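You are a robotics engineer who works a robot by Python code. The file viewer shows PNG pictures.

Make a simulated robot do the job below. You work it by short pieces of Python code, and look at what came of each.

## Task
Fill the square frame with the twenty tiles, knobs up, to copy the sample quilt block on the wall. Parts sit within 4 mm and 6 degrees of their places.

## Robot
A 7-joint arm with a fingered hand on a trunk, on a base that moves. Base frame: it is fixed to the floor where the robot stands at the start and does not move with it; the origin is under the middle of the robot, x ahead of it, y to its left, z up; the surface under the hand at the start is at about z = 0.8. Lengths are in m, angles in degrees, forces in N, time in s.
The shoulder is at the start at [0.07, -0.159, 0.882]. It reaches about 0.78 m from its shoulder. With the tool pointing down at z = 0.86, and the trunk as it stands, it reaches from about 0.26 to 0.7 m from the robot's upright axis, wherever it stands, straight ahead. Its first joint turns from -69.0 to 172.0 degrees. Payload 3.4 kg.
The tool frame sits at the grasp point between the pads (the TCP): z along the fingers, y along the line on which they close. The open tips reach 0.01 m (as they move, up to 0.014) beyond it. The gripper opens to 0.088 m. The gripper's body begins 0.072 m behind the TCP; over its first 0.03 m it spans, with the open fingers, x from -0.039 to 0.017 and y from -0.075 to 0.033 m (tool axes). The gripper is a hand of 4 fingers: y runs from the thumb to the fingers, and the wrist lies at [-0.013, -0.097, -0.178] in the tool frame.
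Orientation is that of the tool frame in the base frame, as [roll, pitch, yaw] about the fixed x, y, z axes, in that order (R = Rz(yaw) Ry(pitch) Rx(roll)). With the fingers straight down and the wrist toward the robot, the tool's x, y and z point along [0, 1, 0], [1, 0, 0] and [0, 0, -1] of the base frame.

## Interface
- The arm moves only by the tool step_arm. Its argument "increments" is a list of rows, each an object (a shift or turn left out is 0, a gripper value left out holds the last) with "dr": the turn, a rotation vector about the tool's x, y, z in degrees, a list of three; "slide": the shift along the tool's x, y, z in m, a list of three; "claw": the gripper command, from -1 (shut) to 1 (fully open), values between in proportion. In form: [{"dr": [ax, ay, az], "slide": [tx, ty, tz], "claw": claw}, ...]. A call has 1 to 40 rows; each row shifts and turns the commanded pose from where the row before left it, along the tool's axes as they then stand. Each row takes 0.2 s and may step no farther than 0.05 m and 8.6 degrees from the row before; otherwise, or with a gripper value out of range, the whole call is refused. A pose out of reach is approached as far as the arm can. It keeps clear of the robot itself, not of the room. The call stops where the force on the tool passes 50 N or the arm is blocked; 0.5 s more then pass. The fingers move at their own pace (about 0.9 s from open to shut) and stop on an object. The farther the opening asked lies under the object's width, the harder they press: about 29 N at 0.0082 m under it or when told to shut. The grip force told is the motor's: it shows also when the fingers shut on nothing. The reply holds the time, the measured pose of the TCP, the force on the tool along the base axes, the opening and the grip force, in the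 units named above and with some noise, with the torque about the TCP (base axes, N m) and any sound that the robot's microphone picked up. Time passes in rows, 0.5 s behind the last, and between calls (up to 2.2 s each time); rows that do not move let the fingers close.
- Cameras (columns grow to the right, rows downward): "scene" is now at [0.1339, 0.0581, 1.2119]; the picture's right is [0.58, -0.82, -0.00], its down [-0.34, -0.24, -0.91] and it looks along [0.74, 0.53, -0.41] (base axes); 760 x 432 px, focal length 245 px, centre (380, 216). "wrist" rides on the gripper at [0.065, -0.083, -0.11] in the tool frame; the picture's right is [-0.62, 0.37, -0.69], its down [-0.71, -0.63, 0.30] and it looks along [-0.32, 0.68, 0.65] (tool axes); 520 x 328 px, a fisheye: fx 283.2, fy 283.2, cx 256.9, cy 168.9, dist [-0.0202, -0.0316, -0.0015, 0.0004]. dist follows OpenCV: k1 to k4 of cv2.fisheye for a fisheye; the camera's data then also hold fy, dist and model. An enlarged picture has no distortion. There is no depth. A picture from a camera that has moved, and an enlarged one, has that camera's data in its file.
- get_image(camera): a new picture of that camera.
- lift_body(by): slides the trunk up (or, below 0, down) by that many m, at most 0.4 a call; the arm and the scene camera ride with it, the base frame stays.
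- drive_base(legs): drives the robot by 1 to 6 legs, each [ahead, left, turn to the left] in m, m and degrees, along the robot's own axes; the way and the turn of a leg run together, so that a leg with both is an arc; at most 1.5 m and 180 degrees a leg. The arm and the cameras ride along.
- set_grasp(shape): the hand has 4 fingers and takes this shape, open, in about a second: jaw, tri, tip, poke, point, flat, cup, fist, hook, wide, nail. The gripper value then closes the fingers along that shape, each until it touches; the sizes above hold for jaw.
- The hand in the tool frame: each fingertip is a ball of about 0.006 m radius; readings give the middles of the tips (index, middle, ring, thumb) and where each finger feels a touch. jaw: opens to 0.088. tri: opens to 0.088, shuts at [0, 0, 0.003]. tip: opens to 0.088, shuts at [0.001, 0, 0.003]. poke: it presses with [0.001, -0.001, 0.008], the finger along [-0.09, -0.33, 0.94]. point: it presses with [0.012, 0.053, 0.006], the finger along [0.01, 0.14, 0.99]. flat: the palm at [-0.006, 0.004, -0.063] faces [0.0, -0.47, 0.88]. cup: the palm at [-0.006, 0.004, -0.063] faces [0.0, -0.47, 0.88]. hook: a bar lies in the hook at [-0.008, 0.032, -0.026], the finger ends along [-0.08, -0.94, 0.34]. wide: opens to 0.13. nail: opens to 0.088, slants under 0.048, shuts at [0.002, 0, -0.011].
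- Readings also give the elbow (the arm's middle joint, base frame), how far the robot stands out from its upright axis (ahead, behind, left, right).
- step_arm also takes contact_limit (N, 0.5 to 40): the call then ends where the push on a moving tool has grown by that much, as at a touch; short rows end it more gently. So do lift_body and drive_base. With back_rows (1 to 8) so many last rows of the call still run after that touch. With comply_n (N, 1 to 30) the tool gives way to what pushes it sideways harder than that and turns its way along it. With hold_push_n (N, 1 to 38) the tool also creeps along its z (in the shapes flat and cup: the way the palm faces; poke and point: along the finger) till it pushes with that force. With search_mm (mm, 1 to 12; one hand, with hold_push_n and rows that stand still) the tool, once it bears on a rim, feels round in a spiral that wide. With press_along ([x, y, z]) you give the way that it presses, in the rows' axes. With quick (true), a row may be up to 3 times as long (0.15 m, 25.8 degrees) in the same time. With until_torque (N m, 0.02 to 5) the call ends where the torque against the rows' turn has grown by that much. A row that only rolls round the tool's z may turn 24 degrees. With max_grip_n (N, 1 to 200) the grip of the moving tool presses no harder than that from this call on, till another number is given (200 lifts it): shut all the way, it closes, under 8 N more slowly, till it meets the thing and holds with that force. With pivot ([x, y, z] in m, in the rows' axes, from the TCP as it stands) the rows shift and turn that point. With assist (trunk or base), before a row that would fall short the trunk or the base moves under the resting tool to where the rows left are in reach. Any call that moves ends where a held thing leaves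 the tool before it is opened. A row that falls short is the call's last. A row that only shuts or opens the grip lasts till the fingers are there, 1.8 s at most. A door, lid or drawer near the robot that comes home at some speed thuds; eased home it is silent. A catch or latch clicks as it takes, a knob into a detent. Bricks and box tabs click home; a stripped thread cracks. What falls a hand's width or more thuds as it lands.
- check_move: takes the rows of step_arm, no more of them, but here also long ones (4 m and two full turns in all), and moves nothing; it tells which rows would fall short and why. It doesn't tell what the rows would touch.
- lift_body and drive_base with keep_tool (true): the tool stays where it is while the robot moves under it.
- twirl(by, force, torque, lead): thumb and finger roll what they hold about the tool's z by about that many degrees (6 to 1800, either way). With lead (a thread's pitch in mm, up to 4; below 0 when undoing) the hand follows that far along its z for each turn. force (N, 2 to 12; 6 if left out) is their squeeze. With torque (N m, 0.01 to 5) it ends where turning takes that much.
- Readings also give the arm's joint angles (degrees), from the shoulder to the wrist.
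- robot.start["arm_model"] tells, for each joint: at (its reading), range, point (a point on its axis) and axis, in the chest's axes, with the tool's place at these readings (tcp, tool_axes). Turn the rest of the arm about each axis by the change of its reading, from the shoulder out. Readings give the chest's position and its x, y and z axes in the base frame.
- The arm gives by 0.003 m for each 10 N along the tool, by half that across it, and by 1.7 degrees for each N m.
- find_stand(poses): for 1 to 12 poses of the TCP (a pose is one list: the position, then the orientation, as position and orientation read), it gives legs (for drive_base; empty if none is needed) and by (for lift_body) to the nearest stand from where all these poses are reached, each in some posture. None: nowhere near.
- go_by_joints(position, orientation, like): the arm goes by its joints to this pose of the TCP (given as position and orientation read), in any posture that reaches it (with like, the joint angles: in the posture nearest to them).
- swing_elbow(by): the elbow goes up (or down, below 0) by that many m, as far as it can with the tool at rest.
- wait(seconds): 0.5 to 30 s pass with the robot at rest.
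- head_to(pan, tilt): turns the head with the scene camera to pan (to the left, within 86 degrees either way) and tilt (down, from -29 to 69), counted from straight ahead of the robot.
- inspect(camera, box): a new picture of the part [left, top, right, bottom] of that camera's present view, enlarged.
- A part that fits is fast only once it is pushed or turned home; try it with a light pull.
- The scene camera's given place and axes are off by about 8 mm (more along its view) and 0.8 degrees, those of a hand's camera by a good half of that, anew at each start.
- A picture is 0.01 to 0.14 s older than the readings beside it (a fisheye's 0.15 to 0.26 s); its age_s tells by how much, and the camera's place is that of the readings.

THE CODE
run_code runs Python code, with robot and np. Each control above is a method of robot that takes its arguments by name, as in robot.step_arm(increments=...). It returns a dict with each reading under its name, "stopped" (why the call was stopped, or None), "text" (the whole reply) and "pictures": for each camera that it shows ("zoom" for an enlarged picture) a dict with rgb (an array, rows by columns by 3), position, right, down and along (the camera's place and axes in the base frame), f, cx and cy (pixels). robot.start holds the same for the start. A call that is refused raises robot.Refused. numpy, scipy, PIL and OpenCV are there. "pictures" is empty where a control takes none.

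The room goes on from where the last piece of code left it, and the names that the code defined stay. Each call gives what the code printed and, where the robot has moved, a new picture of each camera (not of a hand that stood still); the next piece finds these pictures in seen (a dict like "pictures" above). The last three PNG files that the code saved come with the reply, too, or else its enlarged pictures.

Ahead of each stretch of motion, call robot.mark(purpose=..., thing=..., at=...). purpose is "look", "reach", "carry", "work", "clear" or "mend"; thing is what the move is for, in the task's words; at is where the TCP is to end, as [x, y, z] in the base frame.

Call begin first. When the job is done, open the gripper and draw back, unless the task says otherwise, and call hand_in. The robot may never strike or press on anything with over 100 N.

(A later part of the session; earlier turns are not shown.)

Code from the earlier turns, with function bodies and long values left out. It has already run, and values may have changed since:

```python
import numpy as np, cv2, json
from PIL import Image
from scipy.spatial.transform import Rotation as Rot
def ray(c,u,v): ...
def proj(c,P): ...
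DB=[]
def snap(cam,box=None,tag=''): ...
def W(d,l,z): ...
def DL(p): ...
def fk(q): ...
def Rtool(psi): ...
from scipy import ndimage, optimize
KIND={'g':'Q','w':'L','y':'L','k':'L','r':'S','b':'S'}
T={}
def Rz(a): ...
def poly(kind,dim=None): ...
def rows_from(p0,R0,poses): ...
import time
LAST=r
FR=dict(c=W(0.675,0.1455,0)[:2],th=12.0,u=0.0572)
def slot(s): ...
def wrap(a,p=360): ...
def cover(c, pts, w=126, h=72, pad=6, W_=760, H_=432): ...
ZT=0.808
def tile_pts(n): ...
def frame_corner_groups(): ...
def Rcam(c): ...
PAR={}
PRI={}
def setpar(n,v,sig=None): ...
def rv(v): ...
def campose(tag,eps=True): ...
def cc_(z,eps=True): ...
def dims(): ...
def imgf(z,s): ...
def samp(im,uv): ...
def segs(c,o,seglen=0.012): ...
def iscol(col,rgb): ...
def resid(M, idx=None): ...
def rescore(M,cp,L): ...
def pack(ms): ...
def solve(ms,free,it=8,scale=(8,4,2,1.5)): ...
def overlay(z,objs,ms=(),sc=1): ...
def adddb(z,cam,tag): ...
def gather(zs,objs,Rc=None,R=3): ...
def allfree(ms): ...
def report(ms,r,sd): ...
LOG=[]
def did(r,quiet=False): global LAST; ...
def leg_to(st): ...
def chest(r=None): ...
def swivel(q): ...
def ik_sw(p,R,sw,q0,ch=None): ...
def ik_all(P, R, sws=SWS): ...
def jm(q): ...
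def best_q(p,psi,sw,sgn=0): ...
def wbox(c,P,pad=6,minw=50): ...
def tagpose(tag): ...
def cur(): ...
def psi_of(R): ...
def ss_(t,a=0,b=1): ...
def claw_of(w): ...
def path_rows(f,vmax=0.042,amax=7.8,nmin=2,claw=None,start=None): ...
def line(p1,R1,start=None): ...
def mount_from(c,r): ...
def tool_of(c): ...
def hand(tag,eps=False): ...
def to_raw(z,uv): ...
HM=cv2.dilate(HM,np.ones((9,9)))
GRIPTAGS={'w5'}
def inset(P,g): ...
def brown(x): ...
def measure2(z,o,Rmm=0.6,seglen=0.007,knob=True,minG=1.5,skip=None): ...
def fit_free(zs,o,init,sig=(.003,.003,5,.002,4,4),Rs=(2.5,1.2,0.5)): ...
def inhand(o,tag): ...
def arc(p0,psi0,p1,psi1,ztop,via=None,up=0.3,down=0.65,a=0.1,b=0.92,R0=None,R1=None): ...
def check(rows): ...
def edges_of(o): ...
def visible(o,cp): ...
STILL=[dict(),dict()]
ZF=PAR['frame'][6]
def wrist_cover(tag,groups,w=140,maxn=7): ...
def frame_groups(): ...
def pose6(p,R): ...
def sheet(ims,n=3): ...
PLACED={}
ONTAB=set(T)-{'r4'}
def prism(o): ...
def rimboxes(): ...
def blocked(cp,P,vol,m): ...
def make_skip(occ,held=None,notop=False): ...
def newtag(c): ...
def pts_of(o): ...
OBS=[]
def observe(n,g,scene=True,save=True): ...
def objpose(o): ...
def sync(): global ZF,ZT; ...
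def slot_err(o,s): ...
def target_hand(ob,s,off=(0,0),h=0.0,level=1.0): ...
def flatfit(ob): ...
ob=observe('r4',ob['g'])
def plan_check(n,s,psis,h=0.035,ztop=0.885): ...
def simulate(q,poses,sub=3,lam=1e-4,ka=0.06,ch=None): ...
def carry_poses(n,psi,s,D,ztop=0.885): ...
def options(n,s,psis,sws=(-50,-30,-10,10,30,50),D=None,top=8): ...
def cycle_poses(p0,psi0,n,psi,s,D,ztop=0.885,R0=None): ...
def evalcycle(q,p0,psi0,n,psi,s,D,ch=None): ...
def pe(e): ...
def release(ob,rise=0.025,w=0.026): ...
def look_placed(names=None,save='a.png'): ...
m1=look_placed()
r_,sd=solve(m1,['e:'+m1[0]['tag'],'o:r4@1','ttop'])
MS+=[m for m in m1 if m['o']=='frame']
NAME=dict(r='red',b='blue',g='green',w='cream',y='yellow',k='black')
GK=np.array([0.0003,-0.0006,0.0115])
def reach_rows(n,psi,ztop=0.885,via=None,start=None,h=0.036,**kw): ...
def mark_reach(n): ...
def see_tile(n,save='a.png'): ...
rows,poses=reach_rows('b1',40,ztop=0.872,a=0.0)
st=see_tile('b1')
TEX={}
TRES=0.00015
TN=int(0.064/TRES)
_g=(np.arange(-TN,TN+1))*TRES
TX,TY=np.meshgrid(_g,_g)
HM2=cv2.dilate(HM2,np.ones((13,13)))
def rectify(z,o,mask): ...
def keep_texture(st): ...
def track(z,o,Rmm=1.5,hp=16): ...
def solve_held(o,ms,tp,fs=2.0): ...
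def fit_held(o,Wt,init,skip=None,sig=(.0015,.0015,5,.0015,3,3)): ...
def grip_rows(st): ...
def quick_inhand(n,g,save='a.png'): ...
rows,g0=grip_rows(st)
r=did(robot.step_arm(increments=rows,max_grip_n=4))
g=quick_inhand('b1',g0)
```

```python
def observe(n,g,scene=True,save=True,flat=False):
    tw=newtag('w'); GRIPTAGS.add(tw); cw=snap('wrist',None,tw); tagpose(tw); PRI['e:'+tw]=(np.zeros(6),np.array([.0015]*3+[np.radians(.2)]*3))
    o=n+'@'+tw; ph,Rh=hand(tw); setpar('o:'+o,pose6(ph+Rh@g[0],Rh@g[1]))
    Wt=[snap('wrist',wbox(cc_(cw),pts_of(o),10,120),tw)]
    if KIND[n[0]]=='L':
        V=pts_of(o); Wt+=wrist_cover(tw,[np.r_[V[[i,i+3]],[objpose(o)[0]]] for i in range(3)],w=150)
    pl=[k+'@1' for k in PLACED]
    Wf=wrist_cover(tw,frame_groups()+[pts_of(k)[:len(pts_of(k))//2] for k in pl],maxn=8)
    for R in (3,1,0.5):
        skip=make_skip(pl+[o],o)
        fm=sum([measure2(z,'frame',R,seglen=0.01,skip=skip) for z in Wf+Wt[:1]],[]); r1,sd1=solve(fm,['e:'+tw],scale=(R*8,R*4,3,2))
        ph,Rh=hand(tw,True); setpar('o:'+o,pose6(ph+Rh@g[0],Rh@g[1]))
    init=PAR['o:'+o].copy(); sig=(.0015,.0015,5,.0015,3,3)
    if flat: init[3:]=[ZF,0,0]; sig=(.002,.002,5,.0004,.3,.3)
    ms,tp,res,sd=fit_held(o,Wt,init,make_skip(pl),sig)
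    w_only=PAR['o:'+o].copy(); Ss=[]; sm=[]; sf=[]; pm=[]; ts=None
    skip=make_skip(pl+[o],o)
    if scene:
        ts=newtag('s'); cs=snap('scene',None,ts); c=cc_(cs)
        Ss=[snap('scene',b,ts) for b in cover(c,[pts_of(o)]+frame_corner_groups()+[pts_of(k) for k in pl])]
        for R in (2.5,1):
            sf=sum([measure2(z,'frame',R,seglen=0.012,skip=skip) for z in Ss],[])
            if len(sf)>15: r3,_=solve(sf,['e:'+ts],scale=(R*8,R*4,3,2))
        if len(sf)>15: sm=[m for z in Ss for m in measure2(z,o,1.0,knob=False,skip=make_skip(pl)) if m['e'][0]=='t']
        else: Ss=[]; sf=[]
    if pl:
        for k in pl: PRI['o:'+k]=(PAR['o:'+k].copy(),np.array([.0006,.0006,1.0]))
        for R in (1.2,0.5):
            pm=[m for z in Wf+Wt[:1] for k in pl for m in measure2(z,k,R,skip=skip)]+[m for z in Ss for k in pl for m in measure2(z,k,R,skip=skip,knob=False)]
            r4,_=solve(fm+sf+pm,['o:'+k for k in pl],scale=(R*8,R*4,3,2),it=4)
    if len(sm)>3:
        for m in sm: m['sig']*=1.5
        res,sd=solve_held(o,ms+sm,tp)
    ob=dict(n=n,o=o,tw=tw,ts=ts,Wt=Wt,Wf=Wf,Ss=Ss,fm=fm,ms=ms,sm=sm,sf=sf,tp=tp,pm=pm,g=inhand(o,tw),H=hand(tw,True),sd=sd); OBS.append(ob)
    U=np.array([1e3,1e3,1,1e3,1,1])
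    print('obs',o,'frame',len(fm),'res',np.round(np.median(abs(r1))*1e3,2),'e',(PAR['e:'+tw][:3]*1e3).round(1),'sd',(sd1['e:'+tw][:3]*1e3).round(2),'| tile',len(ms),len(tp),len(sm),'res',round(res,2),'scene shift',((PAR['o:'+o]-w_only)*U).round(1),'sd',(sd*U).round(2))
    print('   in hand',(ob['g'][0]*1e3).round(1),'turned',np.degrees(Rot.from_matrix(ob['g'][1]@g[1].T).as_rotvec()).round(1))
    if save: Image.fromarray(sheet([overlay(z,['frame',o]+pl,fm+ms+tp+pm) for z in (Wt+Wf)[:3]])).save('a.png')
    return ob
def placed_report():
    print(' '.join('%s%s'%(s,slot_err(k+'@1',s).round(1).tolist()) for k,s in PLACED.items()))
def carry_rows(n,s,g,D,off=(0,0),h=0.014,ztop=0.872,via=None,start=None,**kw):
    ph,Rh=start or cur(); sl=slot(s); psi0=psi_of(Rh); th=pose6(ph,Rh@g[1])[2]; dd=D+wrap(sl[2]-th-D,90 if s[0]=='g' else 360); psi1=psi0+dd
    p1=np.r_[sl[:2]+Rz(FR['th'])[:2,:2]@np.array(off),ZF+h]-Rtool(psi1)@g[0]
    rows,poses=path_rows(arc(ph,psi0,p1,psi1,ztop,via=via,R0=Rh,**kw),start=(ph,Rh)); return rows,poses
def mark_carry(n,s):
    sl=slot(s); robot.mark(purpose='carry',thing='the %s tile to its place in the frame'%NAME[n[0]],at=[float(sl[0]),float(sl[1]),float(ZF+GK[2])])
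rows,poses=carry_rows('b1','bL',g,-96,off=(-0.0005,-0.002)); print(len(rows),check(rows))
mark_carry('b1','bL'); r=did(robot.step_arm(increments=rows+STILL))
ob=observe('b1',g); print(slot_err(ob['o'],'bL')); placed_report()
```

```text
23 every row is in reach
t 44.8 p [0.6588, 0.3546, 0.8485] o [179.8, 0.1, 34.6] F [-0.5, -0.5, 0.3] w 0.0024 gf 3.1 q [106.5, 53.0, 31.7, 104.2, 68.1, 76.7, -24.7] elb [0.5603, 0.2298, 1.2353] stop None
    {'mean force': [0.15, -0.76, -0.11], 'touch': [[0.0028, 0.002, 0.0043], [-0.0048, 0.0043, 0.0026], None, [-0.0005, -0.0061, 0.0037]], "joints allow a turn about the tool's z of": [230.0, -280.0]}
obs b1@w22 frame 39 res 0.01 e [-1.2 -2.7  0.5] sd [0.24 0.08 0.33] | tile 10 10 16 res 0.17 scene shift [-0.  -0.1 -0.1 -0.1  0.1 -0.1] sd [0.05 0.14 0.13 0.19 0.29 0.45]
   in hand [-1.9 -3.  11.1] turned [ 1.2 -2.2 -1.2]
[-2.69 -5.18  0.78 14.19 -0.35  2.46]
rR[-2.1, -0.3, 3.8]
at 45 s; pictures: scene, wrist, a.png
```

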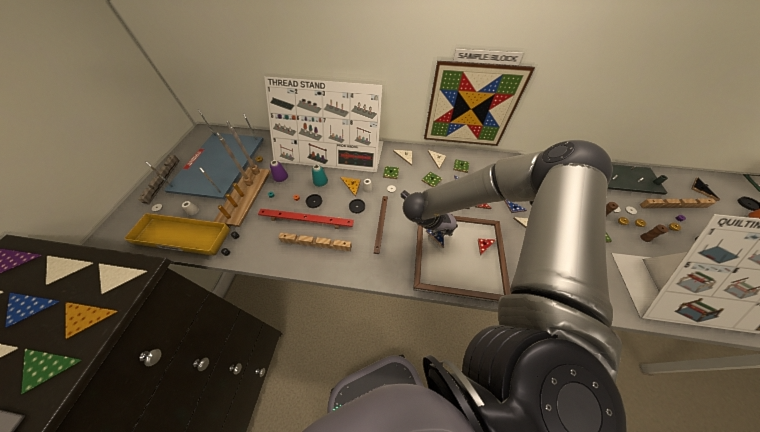

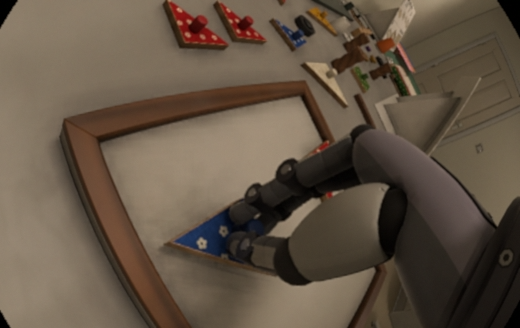

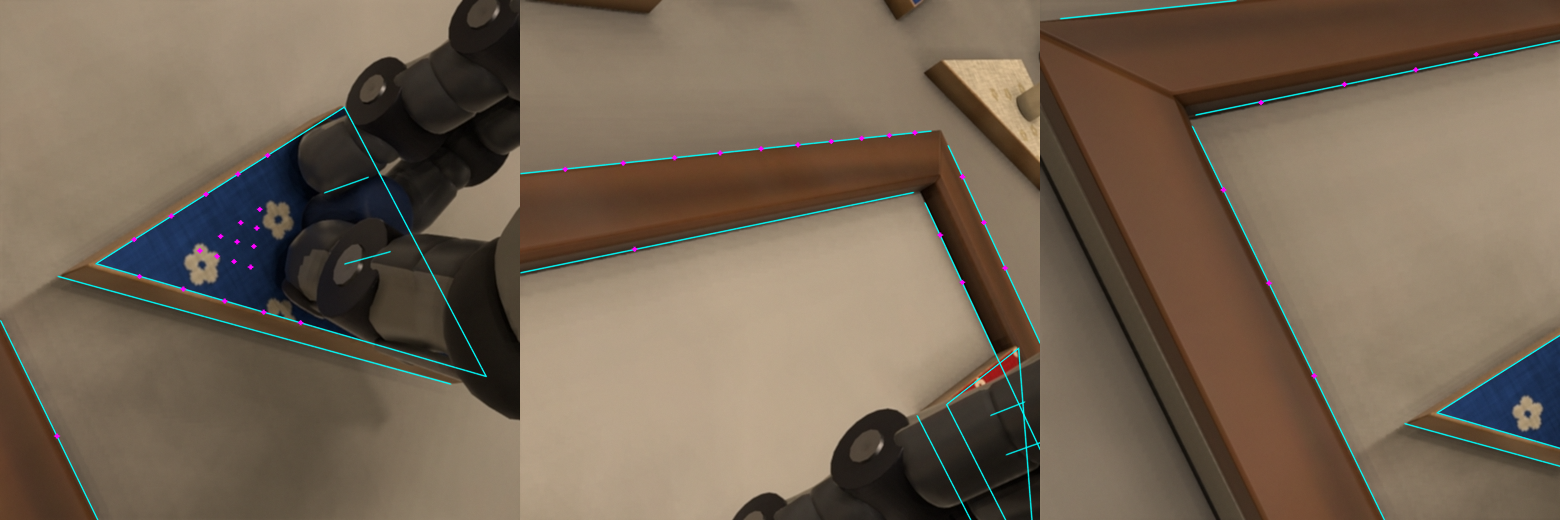

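```python
setpar('cham',[0.0025,0.0025],0.001); PAR['frame'][7]=0.0008; PRI['frame'][0][7]=0.0008; PRI['frame'][1][7]=0.0004
_e2=edges_of
def edges_of(o):
    if o!='frame': return _e2(o)
    x,y,th,a,b,zt,zf,rr,zb=PAR['frame']; ch,cv=PAR['cham']; c=np.array([x,y,0]); E={}
    for k in range(4):
        Rk=Rz(th+90*k)
        def ln(r,z,h): return c+Rk@np.array([r,-h,z]),c+Rk@np.array([r,h,z])
        E['il%d'%k]=ln(a,zt-cv,a-0.003)+(0,); E['iu%d'%k]=ln(a+ch,zt,a-0.003)+(0,); E['ib%d'%k]=ln(a,zf,a-0.003)+(0,); E['ot%d'%k]=ln(b-rr,zt-rr,b-0.004)+(rr,)
    return E
_v2=visible
def visible(o,cp):
    if o!='frame': return _v2(o,cp)
    x,y,th,a,b,zt,zf,rr,zb=PAR['frame']; ch,cv=PAR['cham']; E=edges_of(o); out=[]
    for k in range(4):
        ex=Rz(th+90*k)[:,0]; r=(cp-[x,y,0])@ex; tn=(r-a)/(cp[2]-zt)
        e='ib' if tn<-0.03 else 'il' if 0.0<tn<ch/cv else 'iu' if tn>=ch/cv else None
        if e: out.append((e+str(k),)+E[e+str(k)][:2]+(0,))
        if (r-b)/(cp[2]-zt)<-0.02:
            A,B,_=E['ot%d'%k]; n=np.cross(A-cp,B-cp); n/=np.linalg.norm(n); s=np.sign(n@ex); out.append(('ot%d'%k,A+s*rr*n,B+s*rr*n,s))
    return out
def measure2(z,o,Rmm=0.6,seglen=0.007,knob=True,minG=1.5,skip=None):
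    c=cc_(z); im=imgf(z,0.8); out=[]; cz=dict(z); cz.update(right=[1,0,0],down=[0,1,0],along=[0,0,1])
    C3=np.r_[PAR['frame'][:2],0] if o=='frame' else objpose(o)[0]; grip=z['tag'] in GRIPTAGS; wr=z['cam']=='wrist'
    for k,s,uv,n,P in segs(c,o,seglen):
        if k[0]=='k' and (grip or not knob): continue
        if wr:
            q=np.clip(to_raw(z,uv)*4,0,[2079,1311]).astype(int)
            if (HM if grip else HM2)[q[:,1],q[:,0]].any(): continue
        if skip is not None and skip(o,k,P,c): continue
        v=P-c['position']; e=np.cross(v,[0.3,0.2,1]); e/=np.linalg.norm(e); e2=np.cross(v,e); e2/=np.linalg.norm(e2); u0=proj(c,P)[0]
        pxm=np.hypot((proj(c,P+e*1e-3)[0]-u0)@n,(proj(c,P+e2*1e-3)[0]-u0)@n)
        if k[0] in 'ft': w=(C3-P)*0.05
        elif k[0]=='b': w=objpose(o)[1][:,2]*0.003
        elif k[0] in 'io': w=Rz(PAR['frame'][2]+90*int(k[-1]))[:,0]*0.002*(1 if k[0]=='i' else -1)
        else: w=None
        if w is not None and (proj(c,P+w)[0]-u0)@n<0: n=-n
        R=max(2.5,Rmm*pxm); dp=max(2.5,0.45*pxm); offs=np.arange(-R-dp-1,R+dp+1.01,0.25); di=int(dp*4)
        S=samp(im,uv[None]+offs[:,None,None]*n); pr=S.mean(1); gr=np.linalg.norm(np.gradient(pr,0.25,axis=0),axis=1); best=None
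        for i in np.nonzero((gr[1:-1]>=gr[:-2])&(gr[1:-1]>gr[2:])&(gr[1:-1]>minG))[0]+1:
            if i<=di or i>=len(offs)-di-1: continue
            a_,b_=np.median(S[i+di],0),np.median(S[i-di],0)
            if k[0] in 'ft' and not(iscol(o[0],a_) and (not iscol(o[0],b_) or a_.sum()>1.12*b_.sum())): continue
            if k[0]=='b' and not(brown(a_) and (not brown(b_) or b_.sum()>1.3*a_.sum() or b_.sum()<0.6*a_.sum())): continue
            if k[0]=='i' and not(b_.sum()>1.25*a_.sum() and b_.sum()>200 and b_[0]<1.65*b_[2] and b_[0]>1.15*b_[2] and (k[1]=='b' or brown(a_))): continue
            if k[0]=='o' and not(brown(a_) and not brown(b_) and b_.sum()>1.1*a_.sum()): continue
            sc=gr[i]*np.exp(-0.5*(offs[i]/R)**2)
            if best is None or sc>best[0]: best=(sc,i)
        if best is None: continue
        i=best[1]; d=0.5*(gr[i-1]-gr[i+1])/(gr[i-1]-2*gr[i]+gr[i+1]-1e-9); q=uv.mean(0)+n*(offs[i]+0.25*d)
        out.append(dict(z=z['id'],tag=z['tag'],o=o,e=k,s=s,uv=q,ray=ray(cz,*q),sig=np.hypot(0.4/pxm*1e-3,0.00006)*(2 if k[0]=='k' else 1)))
    return out
def rimboxes():
    x,y,th,a,b,zt,zf,rr,zb=PAR['frame']; out=[]
    for k in range(4):
        R=Rz(th+90*k); c=np.array([x,y,0]); ex,ey=R[:,0],R[:,1]; ez=np.array([0,0,1.])
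        out.append((np.array([ex,-ex,ey,-ey,ez,-ez]),np.array([ex@c+b,-(ex@c+a),ey@c+b,-ey@c+b,zt,-0.79])))
    return out
def gfree(ms): return allfree(ms)+['ins','cham']
base=[m for m in MS if m['o']!='frame' and m['o'].endswith('@0')]
ftags={'s1':[],'s2':[],'s3':[],'s4':[],'s5':[],'w0':[],'w19':['r4@1']}
for o_ in OBS:
    ftags[o_['tw']]=[o_['o']]+(['r4@1'] if o_['n']!='r4' else [])
    if o_['Ss']: ftags[o_['Ss'][0]['tag']]=ftags[o_['tw']]
for it in range(3):
    fm=[]
    for t,occ in ftags.items():
        sk=make_skip(occ)
        for z in DB:
            if z['tag']==t and z['f']>400 or (z['tag']==t and z['cam']=='wrist' and z.get('model')!='fisheye'): fm+=measure2(z,'frame',1.5 if it<2 else 0.6,seglen=0.012,skip=sk)
    r_,sd=solve(base+fm,gfree(base+fm),it=6)
MS=base+fm; report(MS,r_,sd); print(PAR['cham']*1e3,sd['cham']*1e3,PAR['ins']*1e3); sync()
for t in ('w22','w19','w11'):
    print(t,[(e,len(i),np.round(np.median(r_[i])*1e3,2)) for e in sorted({m['e'] for m in fm}) for i in [[j for j,m in enumerate(MS) if m['e']==e and m['tag']==t]] if i])
ob=observe('b1',ob['g']); print(slot_err(ob['o'],'bL')); placed_report()
```

```text
n 3713 med mm 0.064
cam:scene [-0.81  0.15  3.23] [0.13 0.43 0.79] +- [0.58 1.2  1.37] [0.03 0.05 0.05]
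cam:wrist [-2.35 -1.89  4.69] [ 0.09 -0.11  0.38] +- [1.23 0.9  1.29] [0.08 0.07 0.07]
dim [55.96 55.76 38.97  8.56  5.91 14.  ] +- [0.07 0.06 0.05 0.03 0.03 0.01]
ztab [801.35] +- [1.79]
frame [6.32470e+02 2.79240e+02 1.11718e+04 1.14360e+02 1.30530e+02 8.23130e+02
 8.15120e+02 7.70000e-01 8.11000e+02] +- [ 0.52  0.52 60.13  0.08  0.11  1.78  1.78  0.25  1.  ]
   s1 551 0.12 [0.1  0.19 0.1 ] [ 0.01 -0.03  0.01]
   s12 65 0.01 [ 0.04  0.02 -0.08] [-0.    0.01  0.  ]
   s14 64 0.01 [ 0.03  0.03 -0.03] [-0.01  0.01 -0.  ]
   s16 64 0.01 [ 0.05  0.01 -0.05] [-0.01  0.01 -0.  ]
   s18 65 0.01 [ 0.   -0.01 -0.04] [-0.01  0.01 -0.  ]
   s2 759 0.07 [ 0.04  0.1  -0.02] [ 0.01 -0.01  0.01]
   s23 58 0.02 [ 0.07  0.02 -0.03] [-0.01  0.01 -0.  ]
   s3 772 0.06 [ 0.27 -0.09  0.11] [ 0.02  0.   -0.  ]
   s4 299 0.07 [-0.28 -0.03  0.06] [-0.01 -0.   -0.01]
   s5 109 0.06 [-0.03 -0.08 -0.01] [-0.  0.  0.]
   w0 495 0.1 [-0.43 -1.05  0.45] [-0.02 -0.02 -0.03]
   w1 51 0.08 [ 1.8  -1.62  1.82] [-0.2   0.15  0.01]
   w11 72 0.03 [-0.56  0.47 -0.23] [ 0.04 -0.02 -0.01]
   w13 47 0.02 [-0.11 -0.3  -0.25] [-0.03  0.06  0.23]
   w15 39 0.01 [-0.68  0.48  0.55] [ 0.03  0.03 -0.05]
   w17 39 0.03 [-0.91  0.2   0.11] [ 0.06 -0.01  0.05]
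   w19 68 0.03 [-0.38  0.23  0.67] [-0.01  0.09 -0.09]
   w2 37 0.01 [-0.86 -0.59 -0.12] [ 0.    0.08 -0.01]
   w22 36 0.09 [ 0.68 -0.43 -0.67] [-0.15  0.16 -0.08]
   w3b 23 0.01 [-0.23  0.45 -0.73] [0.02 0.05 0.02]
[1.62453247 1.95949103] [0.29575512 0.17947657] [0.27051128 0.2        1.28777571]
w22 [('ib0', 11, np.float64(-0.15)), ('ib2', 5, np.float64(0.02)), ('ib3', 2, np.float64(-0.0)), ('il1', 7, np.float64(0.0)), ('ot0', 8, np.float64(0.27)), ('ot3', 3, np.float64(-0.07))]
w19 [('ib0', 7, np.float64(0.0)), ('ib1', 15, np.float64(0.08)), ('ib2', 7, np.float64(0.01)), ('ib3', 2, np.float64(0.03)), ('ot0', 7, np.float64(0.04)), ('ot1', 16, np.float64(-0.09)), ('ot2', 7, np.float64(-0.0)), ('ot3', 7, np.float64(-0.0))]
w11 [('ib0', 4, np.float64(0.01)), ('ib1', 13, np.float64(0.07)), ('ib2', 8, np.float64(0.03)), ('ib3', 8, np.float64(0.01)), ('ot0', 5, np.float64(0.04)), ('ot1', 14, np.float64(-0.02)), ('ot2', 8, np.float64(-0.02)), ('ot3', 12, np.float64(-0.01))]
obs b1@w24 frame 45 res 0.1 e [ 2.   0.  -3.3] sd [0.3  0.09 0.4 ] | tile 10 9 17 res 0.48 scene shift [-0.   0.3 -0.1  0.1  0.8 -0.6] sd [0.05 0.15 0.14 0.2  0.31 0.48]
   in hand [-1.8 -1.6 11.6] turned [-0.4  0.6  0.1]
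[-1.36 -6.19  0.47 11.29 -0.96  2.11]
rR[-2.3, -0.4, 3.8]
at 45 s; pictures: a.png
```

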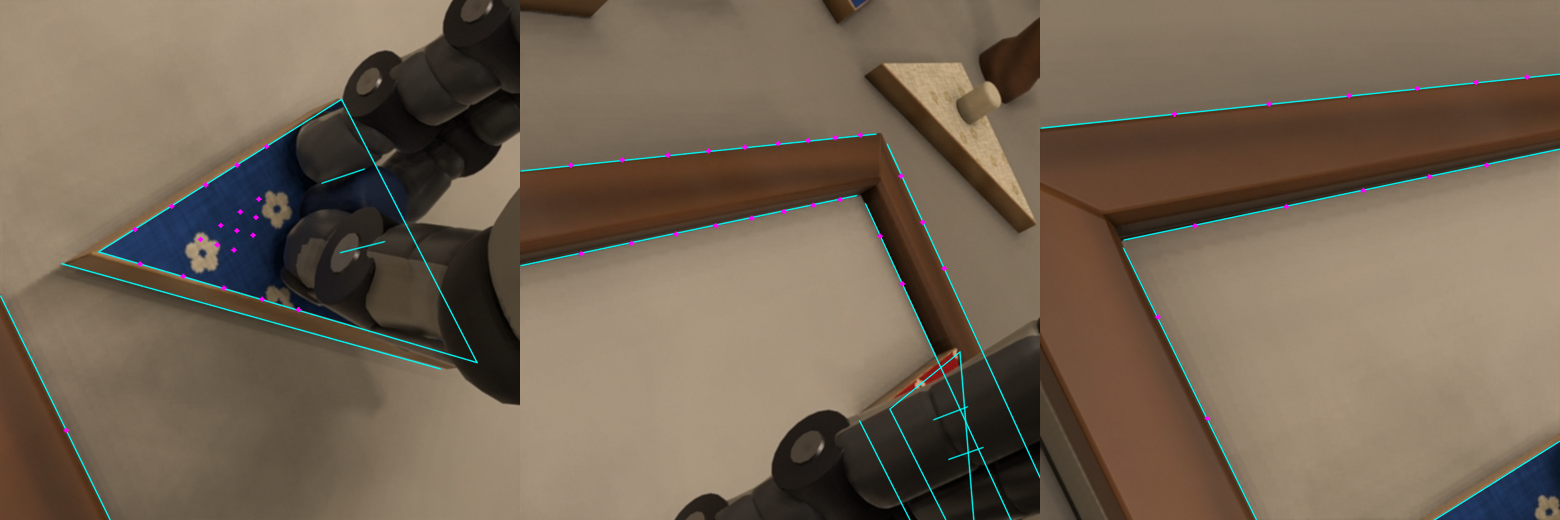

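```python
from collections import Counter
def infl(ms):
    cnt=Counter((m['tag'],m['o'],m['e']) for m in ms)
    for m in ms:
        m.setdefault('sig0',m['sig']); sb=0.00018 if m['o']=='frame' else 0.00004 if m['e'][0]=='f' else 0.00015
        m['w']=np.sqrt(m['sig0']**2+cnt[(m['tag'],m['o'],m['e'])]*sb**2*0.6); m['sig']=m['w']
    return ms
def solve_joint(free,o,ms,tp,fs=2.0):
    M=pack(ms) if ms else None; x0=np.concatenate([PAR[f] for f in free]); off=np.cumsum([0]+[len(PAR[f]) for f in free]); U=np.concatenate([PRI[f][1] for f in free]); mean=np.concatenate([PRI[f][0] for f in free])
    if M: s0=np.array([max(m.get('sig0',m['sig']),0.00015 if m['o']=='frame' else 0) for m in ms])
    if tp: X=np.array([t['X'] for t in tp]); D0=np.array([t['ray'] for t in tp]); sg=np.array([t['sig'] for t in tp])
    def rob(r): return np.sign(r)*fs*np.sqrt(np.log1p((r/fs)**2))
    def f(x):
        v=x0+x*U
        for k,a,b in zip(free,off[:-1],off[1:]): PAR[k]=v[a:b].copy()
        r=[(v-mean)/U]
        if M: r.append(rob(resid(M)/s0)*s0/M['sig'])
        if tp:
            cp,Rc=campose(tp[0]['tag']); D=D0@Rc.T; e1=np.cross(D,[0,0,1.]); e1/=np.linalg.norm(e1,axis=1)[:,None]; e2=np.cross(D,e1)
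            p,R=objpose(o); w=X@R.T+p-cp; r+=[rob((w*e1).sum(1)/sg),rob((w*e2).sum(1)/sg)]
        return np.concatenate(r)
    def jac(x):
        r0=f(x); return np.array([(f(x+1e-4*e)-r0)/1e-4 for e in np.eye(len(x))]).T
    s=optimize.least_squares(f,np.zeros(len(x0)),jac=jac,max_nfev=25,xtol=1e-4,ftol=1e-5); r=f(s.x); sd=np.sqrt(np.diag(np.linalg.inv(s.jac.T@s.jac)))*U
    return (np.median(abs(r[len(x0):])) if len(r)>len(x0) else 9),{k:sd[a:b] for k,a,b in zip(free,off[:-1],off[1:])}
EW=np.array([.0008]*3+[np.radians(.12)]*3)
def observe(n,g,scene=True,save=True,flat=False):
    tw=newtag('w'); GRIPTAGS.add(tw); cw=snap('wrist',None,tw); tagpose(tw); PRI['e:'+tw]=(np.zeros(6),EW)
    o=n+'@'+tw; ph,Rh=hand(tw); setpar('o:'+o,pose6(ph+Rh@g[0],Rh@g[1]))
    Wt=[snap('wrist',wbox(cc_(cw),pts_of(o),10,120),tw)]
    if KIND[n[0]]=='L':
        V=pts_of(o); Wt+=wrist_cover(tw,[np.r_[V[[i,i+3]],[objpose(o)[0]]] for i in range(3)],w=150)
    pl=[k+'@1' for k in PLACED]
    Wf=wrist_cover(tw,frame_groups()+[pts_of(k)[:len(pts_of(k))//2] for k in pl],maxn=8)
    for R,fs in ((3,20),(1,5),(0.6,2)):
        skip=make_skip(pl+[o],o)
        fm=infl(sum([measure2(z,'frame',R,seglen=0.01,skip=skip) for z in Wf+Wt[:1]],[])); res1,_=solve_joint(['e:'+tw],o,fm,[],fs)
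        ph,Rh=hand(tw,True); setpar('o:'+o,pose6(ph+Rh@g[0],Rh@g[1]))
    init=PAR['o:'+o].copy(); sig=(.002,.002,5,.0015,3,3)
    if flat: init[3:]=[ZF,0,0]; sig=(.002,.002,5,.0003,.3,.3)
    ms,tp,res,sd=fit_held(o,Wt,init,make_skip(pl),sig); infl(ms)
    w_only=PAR['o:'+o].copy(); Ss=[]; sm=[]; sf=[]; pm=[]; ts=None
    skip=make_skip(pl+[o],o)
    if scene:
        ts=newtag('s'); cs=snap('scene',None,ts); c=cc_(cs)
        Ss=[snap('scene',b,ts) for b in cover(c,[pts_of(o)]+frame_corner_groups()+[pts_of(k) for k in pl])]
        for R,fs in ((2.0,8),(1,2)):
            sf=infl(sum([measure2(z,'frame',R,seglen=0.012,skip=skip) for z in Ss],[]))
            if len(sf)>15: solve_joint(['e:'+ts],o,sf,[],fs)
        if len(sf)>15: sm=infl([m for z in Ss for m in measure2(z,o,1.0,knob=False,skip=make_skip(pl)) if m['e'][0]=='t'])
        else: Ss=[]; sf=[]
    if len(sm)<4: sm=[]
    res,sd=solve_joint(['e:'+tw,'o:'+o],o,fm+ms+sm,tp); sd=sd['o:'+o]
    if pl:
        for k in pl: PRI['o:'+k]=(PAR['o:'+k].copy(),np.array([.0006,.0006,1.0]))
        for R in (1.2,0.5):
            pm=infl([m for z in Wf+Wt[:1] for k in pl for m in measure2(z,k,R,skip=skip)]+[m for z in Ss for k in pl for m in measure2(z,k,R,skip=skip,knob=False)])
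            if pm: solve(pm,['o:'+k for k in pl],scale=(R*6,R*3,2,1.5),it=4)
    ob=dict(n=n,o=o,tw=tw,ts=ts,Wt=Wt,Wf=Wf,Ss=Ss,fm=fm,ms=ms,sm=sm,sf=sf,tp=tp,pm=pm,g=inhand(o,tw),H=hand(tw,True),sd=sd); OBS.append(ob)
    U=np.array([1e3,1e3,1,1e3,1,1])
    print('obs',o,'frame',len(fm),len(sf),'res',round(res1,2),'e',(PAR['e:'+tw][:3]*1e3).round(1),'| tile',len(ms),len(tp),len(sm),'res',round(res,2),'scene shift',((PAR['o:'+o]-w_only)*U).round(1),'sd',(sd*U).round(2))
    print('   in hand',(ob['g'][0]*1e3).round(1),'turned',np.degrees(Rot.from_matrix(ob['g'][1]@g[1].T).as_rotvec()).round(1))
    if save: Image.fromarray(sheet([overlay(z,['frame',o]+pl,fm+ms+tp+pm) for z in (Wt+Wf)[:3]])).save('a.png')
    return ob
infl(MS); r_,sd=solve(MS,gfree(MS),it=6,scale=(3,2,1,1)); report(MS,r_,sd); sync()
t0=time.time(); ob=observe('b1',ob['g']); print(slot_err(ob['o'],'bL'),time.time()-t0); placed_report()
z=min(ob['Ss'],key=lambda z:np.linalg.norm(proj(z,objpose(ob['o'])[0])[0]-[380,216])); Image.fromarray(overlay(z,['frame',ob['o'],'r4@1'],ob['sm']+ob['sf']+ob['pm'],2)).save('b.png')
```

```text
n 3713 med mm 0.067
cam:scene [-0.86 -0.03  3.15] [0.13 0.43 0.79] +- [0.61 1.27 1.45] [0.04 0.05 0.06]
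cam:wrist [-2.09 -1.91  4.88] [ 0.08 -0.14  0.38] +- [1.3  0.94 1.37] [0.09 0.08 0.08]
dim [56.05 55.85 39.04  8.53  5.91 14.  ] +- [0.09 0.08 0.07 0.04 0.03 0.01]
ztab [800.98] +- [1.91]
frame [6.329700e+02 2.792900e+02 1.116994e+04 1.144200e+02 1.306200e+02
 8.228500e+02 8.148600e+02 7.800000e-01 8.110000e+02] +- [ 0.61  0.56 70.6   0.11  0.15  1.89  1.89  0.36  1.  ]
   s1 551 0.12 [0.09 0.12 0.05] [-0.   -0.02 -0.  ]
   s12 65 0.01 [ 0.03 -0.   -0.05] [0.   0.01 0.  ]
   s14 64 0.01 [ 0.01  0.   -0.02] [0. 0. 0.]
   s16 64 0.01 [ 0.03 -0.01 -0.04] [-0.    0.01  0.  ]
   s18 65 0.01 [ 0.01 -0.01 -0.02] [-0.  0. -0.]
   s2 759 0.07 [0.   0.13 0.02] [-0.   -0.01 -0.  ]
   s23 58 0.02 [ 0.03 -0.01 -0.03] [-0.  0.  0.]
   s3 772 0.07 [ 0.21 -0.08  0.06] [ 0.    0.   -0.01]
   s4 299 0.07 [-0.17  0.01  0.06] [-0.01 -0.   -0.01]
   s5 109 0.05 [-0.02 -0.05 -0.  ] [-0.   -0.    0.01]
   w0 495 0.1 [-0.29 -0.88  0.54] [-0.05 -0.02 -0.04]
   w1 51 0.1 [ 1.57 -1.64  1.37] [-0.17  0.08  0.02]
   w11 72 0.05 [-0.36  0.43 -0.39] [ 0.02 -0.04 -0.01]
   w13 47 0.04 [-0.08 -0.32 -0.44] [-0.04  0.04  0.19]
   w15 39 0.02 [-0.42  0.35  0.29] [ 0.03  0.01 -0.04]
   w17 39 0.03 [-0.62  0.16  0.03] [0.03 0.   0.04]
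   w19 68 0.03 [-0.23  0.09  0.38] [ 0.    0.06 -0.09]
   w2 37 0.01 [-0.99 -0.59 -0.07] [ 0.02  0.04 -0.  ]
   w22 36 0.09 [ 0.49 -0.1  -0.1 ] [-0.01  0.03 -0.04]
   w3b 23 0.01 [-0.3   0.47 -0.68] [0.01 0.05 0.02]
obs b1@w26 frame 48 59 res 0.34 e [-0.  -0.  -0.1] | tile 10 9 17 res 0.33 scene shift [-0.2  0.4 -0.1  0.3  0.3  0.4] sd [0.19 0.22 0.18 0.34 0.36 0.59]
   in hand [-2.4 -0.9 11.9] turned [-0.2 -1.4 -0.1]
[-2.71 -5.51  0.74 13.12 -1.24  2.76] 10.382909774780273
rR[-2.3, -0.4, 3.8]
at 45 s; pictures: a.png, b.png
```

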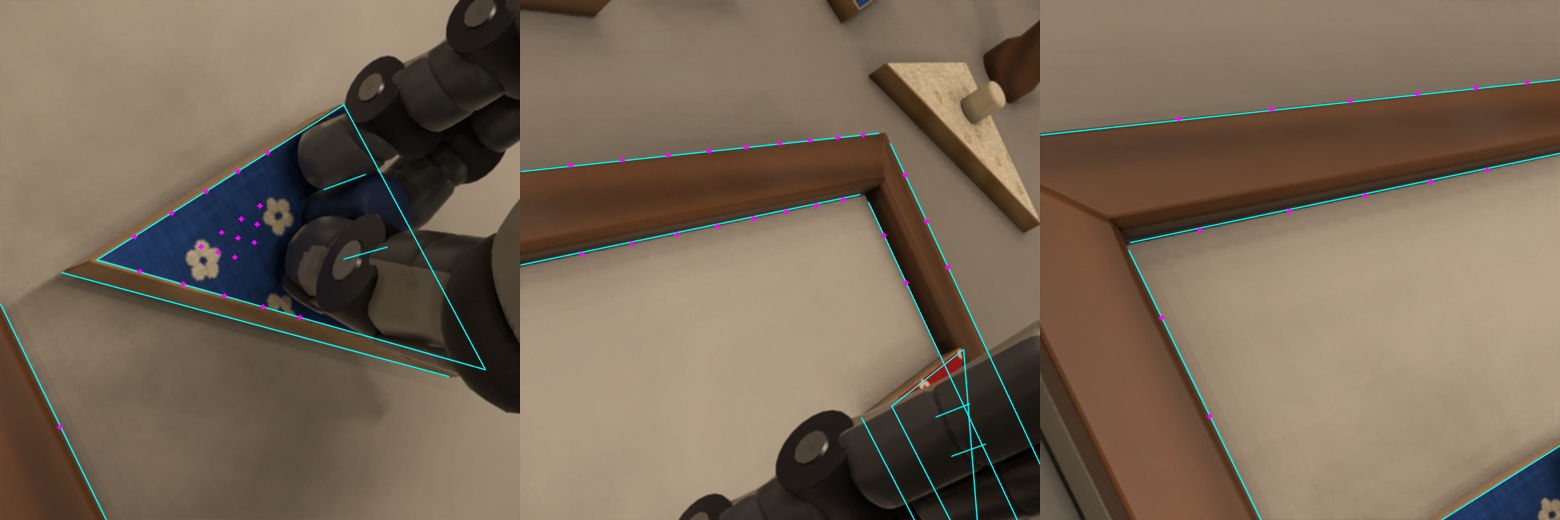

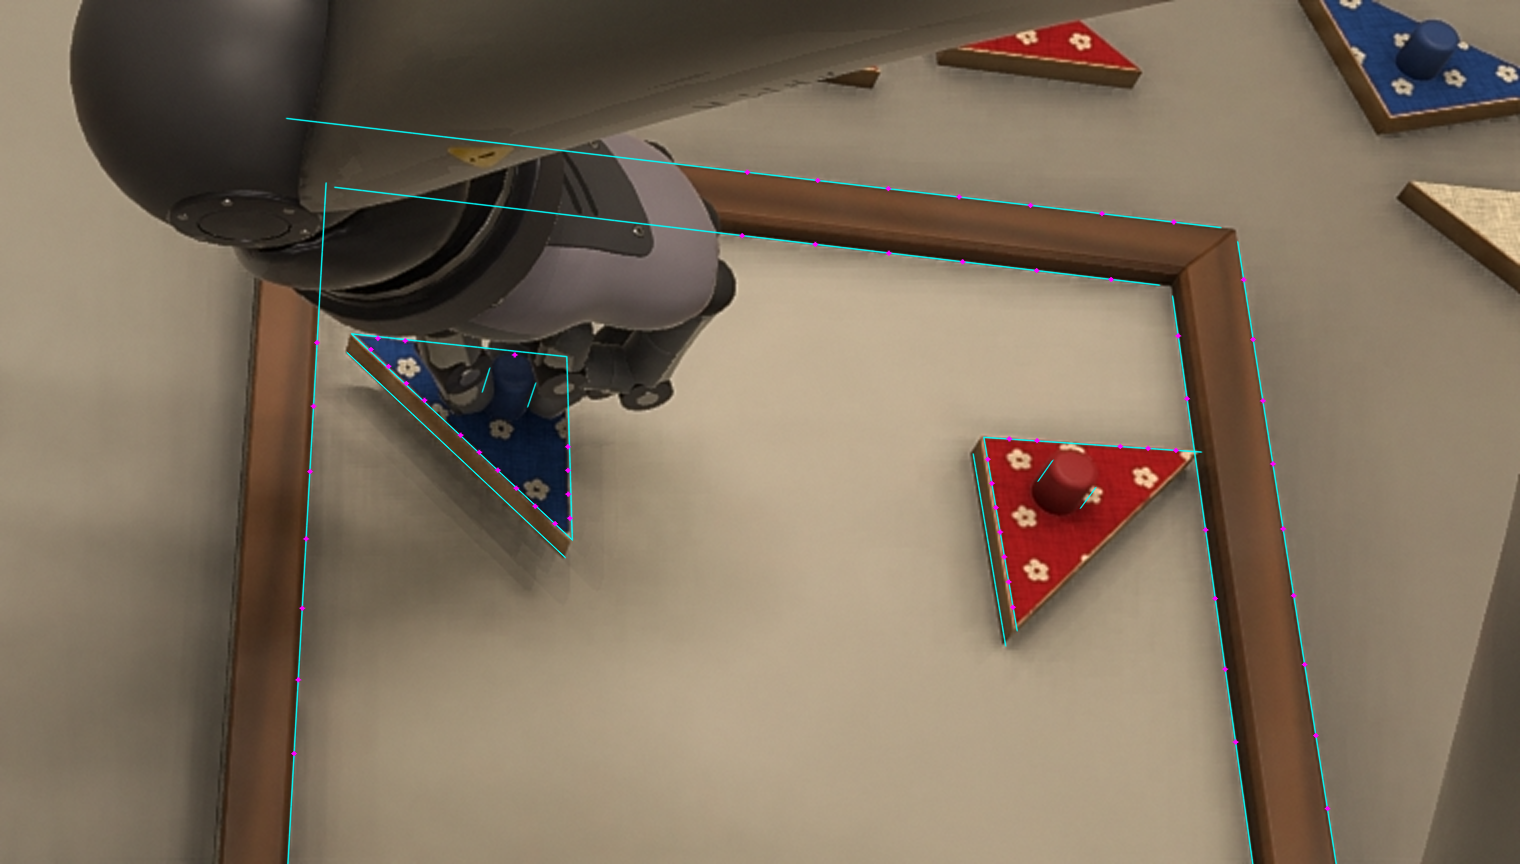

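```python
GK=np.array([-0.001,0.0005,0.0115])
def insert_rows(ob,s,off,bias=(0,0),press=0.0006,hmid=0.0025,n1=4,n2=2):
    H=hand(ob['tw'],True); pm,Rm_=target_hand(ob,s,np.array(off)+bias,hmid); p1,R1=target_hand(ob,s,bias,-press); w=Rot.from_matrix(Rm_@H[1].T).as_rotvec(); poses=[]
    for i in range(1,n1+1):
        t=i/n1; a=ss_(t,0,0.5); poses.append((np.r_[H[0][:2]+(pm[:2]-H[0][:2])*a,H[0][2]+(pm[2]-H[0][2])*ss_(t,0.1,1.1)/ss_(1,0.1,1.1)],rv(w*a)@H[1]))
    for i in range(1,n2+1):
        t=i/n2; poses.append((np.r_[pm[:2]+(p1[:2]-pm[:2])*ss_(t,0,0.8),pm[2]+(p1[2]-pm[2])*t],R1))
    return rows_from(*H,poses)
rows=insert_rows(ob,'bL',(0,-0.0015),bias=np.array([-0.0004,0]))
r=did(robot.step_arm(increments=rows+STILL))
ob=observe('b1',ob['g'],flat=True); print(slot_err(ob['o'],'bL')); placed_report()
```

```text
t 46.6 p [0.6598, 0.3602, 0.8341] o [179.2, -3.0, 34.1] F [-0.8, -0.4, 1.0] w 0.0024 gf 3.0 q [103.5, 51.0, 31.8, 103.3, 65.5, 75.1, -19.4] elb [0.5602, 0.2321, 1.23] stop None
    {'mean force': [-0.11, -0.31, 0.7], 'touch': [[0.0038, 0.0013, 0.0032], [-0.0047, 0.0045, 0.0031], None, [-0.0014, -0.0061, 0.0033]], "joints allow a turn about the tool's z of": [220.0, -290.0]}
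obs b1@w28 frame 41 59 res 0.23 e [ 0.1 -1.8 -0.3] | tile 10 9 12 res 0.37 scene shift [ 0.1  0.6 -0.1  0.5  0.2 -0. ] sd [0.18 0.18 0.17 0.23 0.24 0.27]
   in hand [-2.  -1.5 11. ] turned [ 0.1 -0.  -0.2]
[-0.53  0.27  0.37  0.12 -0.06  0.07]
rR[-2.3, -0.4, 3.7]
at 47 s; pictures: scene, wrist, a.png
```

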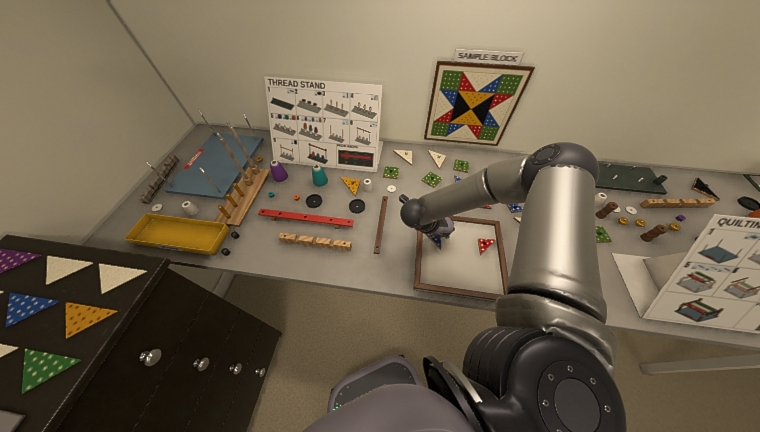

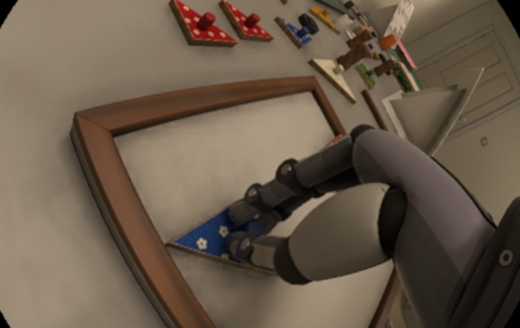

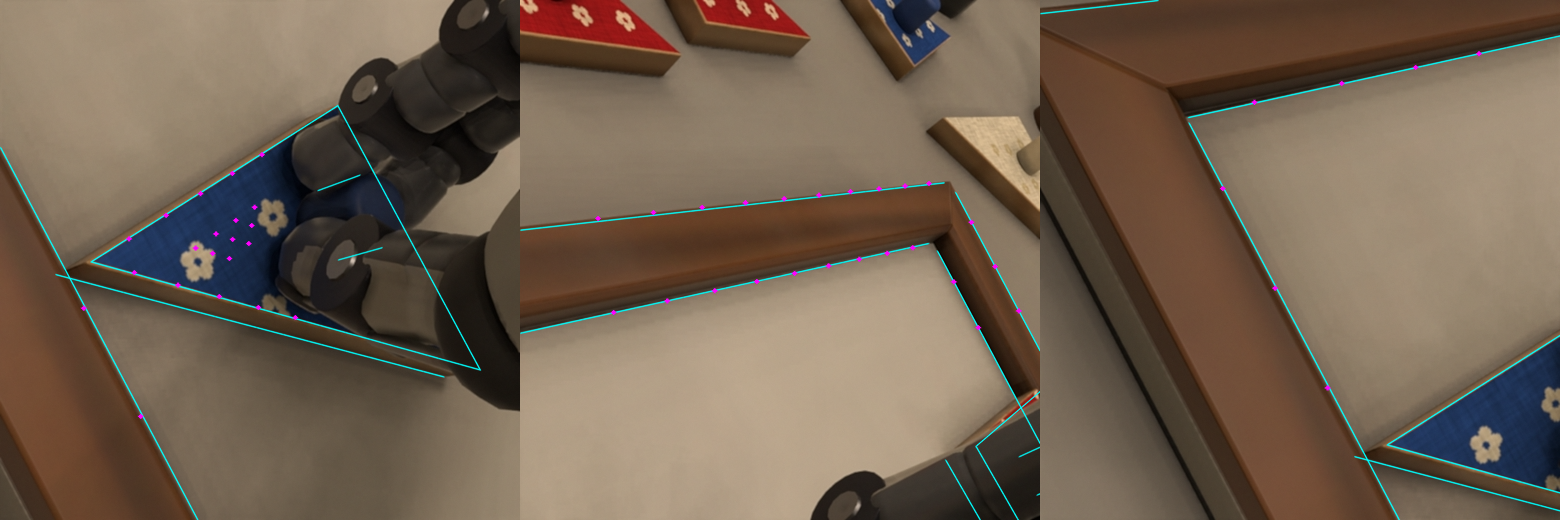

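```python
ph,Rh=cur(); D=wrap(slot('wR')[2]-T['w4'][2])
for psi in (10,20,30,40,50,60,70):
    e=evalcycle(LAST['joint angles'],ph,psi_of(Rh),'w4',psi,'wR',D); pe(e); print('      ',check(rows_from(ph,Rh,e['P']))[:140]); 
    if psi in (30,60): print(e['Q'].round(0).astype(int))
```

```text
w4 wR psi 10 D -101 jm 3 11 q4 [ 88. 122.] err 6 trav 1348 [75, 116, 53, 89, 81, 2, -161] [103, 82, 38, 101, 68, 86, -20]
       every row is in reach
w4 wR psi 20 D -101 jm 5 7 q4 [ 83. 122.] err 87 trav 1579 [10, 105, 89, 83, 73, -27, -137] [-47, 140, 138, 113, 70, 14, -2]
       every row is in reach
w4 wR psi 30 D -101 jm 1 1 q4 [ 77. 125.] err 56 trav 1367 [8, 104, 90, 77, 61, -33, -132] [-51, 146, 138, 109, 163, 3, -100]
       every row is in reach
[[ 105   51   32  102   69   76  -24]
 [ 110   54   31  106   68   78  -27]
 [ 117   62   26  113   61   79  -33]
 [ 129   76   16  119   49   78  -45]
 [ 133  116   28  125   26   87  -85]
 [ 122  125   42  122   28   68 -107]
 [ 111  132   53  117   40   51 -131]
 [  99  132   60  108   63   35 -159]
 [  18  118   90   99   78  -14 -145]
 [   8  112   92   87   62  -30 -131]
 [   7  109   91   82   59  -34 -130]
 [   7  108   91   81   60  -33 -131]
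 [   8  104   90   77   61  -33 -132]
 [   7  105   90   79   61  -33 -132]
 [   7  109   91   82   60  -33 -131]
 [   9  114   91   89   64  -28 -131]
 [  15  118   91   97   74  -19 -136]
 [  15  119   94  104  117  -13 -171]
 [ -20  126  115  111  142  -26 -168]
 [ -47  141  128  117  155  -34 -147]
 [ -51  146  131  118  163  -29 -138]
 [ -51  146  132  115  163  -21 -127]
 [ -51  146  134  112  163  -12 -116]
 [ -51  146  136  109  163   -3 -108]
 [ -51  146  137  108  163    3 -102]
 [ -51  146  138  107  163    4 -100]
 [ -51  146  138  108  163    4 -100]
 [ -51  146  138  109  163    3 -100]]
w4 wR psi 40 D -101 jm 1 1 q4 [ 71. 123.] err 54 trav 1383 [0, 101, 95, 71, 54, -41, -131] [-51, 146, 137, 112, 162, -6, -109]
       every row is in reach
w4 wR psi 50 D -101 jm 0 0 q4 [ 65. 123.] err 49 trav 1347 [-23, 100, 113, 65, 52, -51, -134] [-52, 147, 137, 113, 160, -12, -115]
       every row is in reach
w4 wR psi 60 D -101 jm 0 0 q4 [ 58. 124.] err 50 trav 1365 [-16, 96, 110, 58, 39, -56, -132] [-49, 141, 136, 117, 164, -25, -134]
       every row is in reach
[[ 105   51   32  102   69   76  -24]
 [ 110   55   31  106   68   78  -27]
 [ 118   63   25  114   59   78  -34]
 [ 133   79   13  120   44   77  -51]
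 [ 122  111   35  124   28   74  -89]
 [ 111  124   49  121   35   54 -119]
 [  96  127   60  112   60   33 -155]
 [  -5  121  106  100   68  -26 -137]
 [ -11  114  105   84   55  -43 -134]
 [ -14  107  106   70   47  -53 -134]
 [ -15  102  107   63   42  -57 -133]
 [ -16  101  108   62   42  -57 -133]
 [ -16   96  110   58   39  -56 -132]
 [ -16   98  109   60   40  -56 -133]
 [ -16  103  107   64   43  -56 -133]
 [ -14  109  104   72   49  -53 -134]
 [ -12  114  103   82   56  -47 -134]
 [  -8  118  102   92   65  -37 -136]
 [   0  120  101  101   82  -24 -145]
 [ -26  128  116  110  118  -33 -156]
 [ -33  133  124  117  144  -33 -164]
 [ -43  141  133  122  164  -35 -161]
 [ -44  141  133  120  164  -32 -150]
 [ -47  141  135  118  164  -29 -141]
 [ -49  141  136  117  164  -26 -135]
 [ -49  141  136  117  164  -26 -134]
 [ -49  141  136  117  164  -25 -134]
 [ -49  141  136  117  164  -25 -134]]
w4 wR psi 70 D -101 jm 1 1 q4 [ 50. 124.] err 46 trav 1469 [-23, 93, 121, 50, 28, -62, -133] [-47, 138, 135, 119, 163, -32, -145]
       every row is in reach
at 47 s; pictures: scene, wrist
```

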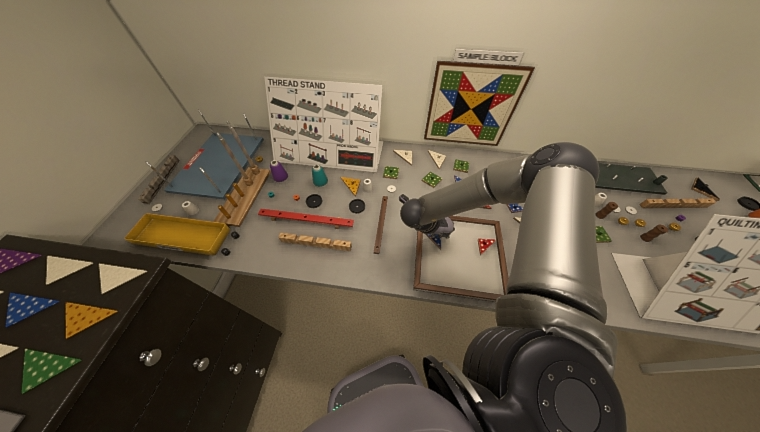

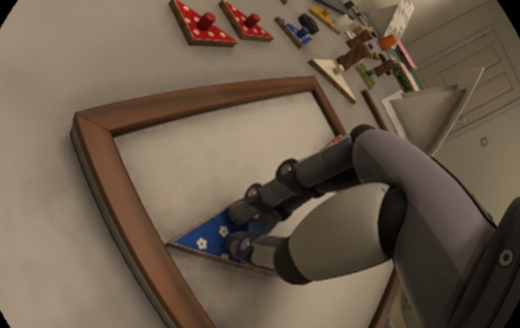

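```python
def chest_at(st):
    return np.r_[W(st[0],st[1],0)[:2],1.2085],Rz(12+st[2])
def ride(st,q=None):
    cp,cR=chest_at(st); p,R,_,_=fk(LAST['joint angles'] if q is None else q); return cp+cR@p,cR@R
qup=simulate(LAST['joint angles'],[(ph+[0,0,0.04],Rh)])[-1]
for h in (5,-10):
    st=(0.19,0.30,h); p,R=ride(st,qup); print(h,DL(p).round(3),round(psi_of(R)))
    for psi in (0,15,30,45,60):
        pe(evalcycle(qup,p,psi_of(R),'w4',psi,'wR',D,ch=chest_at(st)))
```

```text
5 [ 0.633 -0.003] -82
w4 wR psi 0 D -101 jm 7 7 q4 [ 81. 112.] err 82 trav 1042 [163, 104, -9, 90, 52, 31, -144] [96, 36, 41, 81, 90, 81, -18]
w4 wR psi 15 D -101 jm 0 0 q4 [ 86. 113.] err 3 trav 1101 [115, 81, 19, 86, 91, 7, -172] [96, 40, 42, 89, 78, 80, -24]
w4 wR psi 30 D -101 jm 1 9 q4 [ 95. 114.] err 31 trav 1165 [-1, 91, 138, 95, 63, 8, -162] [37, 49, 124, 96, 27, 106, -56]
w4 wR psi 45 D -101 jm 0 0 q4 [ 82. 115.] err 55 trav 1592 [1, 94, 132, 98, 63, 1, -172] [37, 55, 121, 102, -154, -97, 115]
w4 wR psi 60 D -101 jm 9 44 q4 [ 58. 116.] err 24 trav 1180 [101, 53, -4, 58, 43, -51, -128] [102, 50, 35, 106, 47, 66, -44]
-10 [ 0.539 -0.108] -97
w4 wR psi 0 D -101 jm 28 30 q4 [ 66. 109.] err 0 trav 644 [101, 53, 28, 84, 37, 12, -93] [89, 15, 49, 66, 90, 85, -25]
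w4 wR psi 15 D -101 jm 32 34 q4 [ 76. 110.] err 0 trav 717 [103, 49, 20, 78, 43, -4, -106] [91, 19, 48, 76, 80, 81, -30]
w4 wR psi 30 D -101 jm 35 38 q4 [ 71. 111.] err 0 trav 779 [102, 44, 13, 71, 42, -21, -110] [92, 22, 48, 84, 70, 77, -36]
w4 wR psi 45 D -101 jm 35 43 q4 [ 61. 112.] err 0 trav 843 [98, 40, 11, 61, 37, -36, -113] [94, 27, 47, 91, 60, 72, -43]
w4 wR psi 60 D -101 jm 35 49 q4 [ 49. 113.] err 0 trav 909 [92, 37, 11, 49, 33, -51, -117] [95, 31, 45, 96, 51, 66, -51]
at 47 s; pictures: none, as the robot has not moved
```

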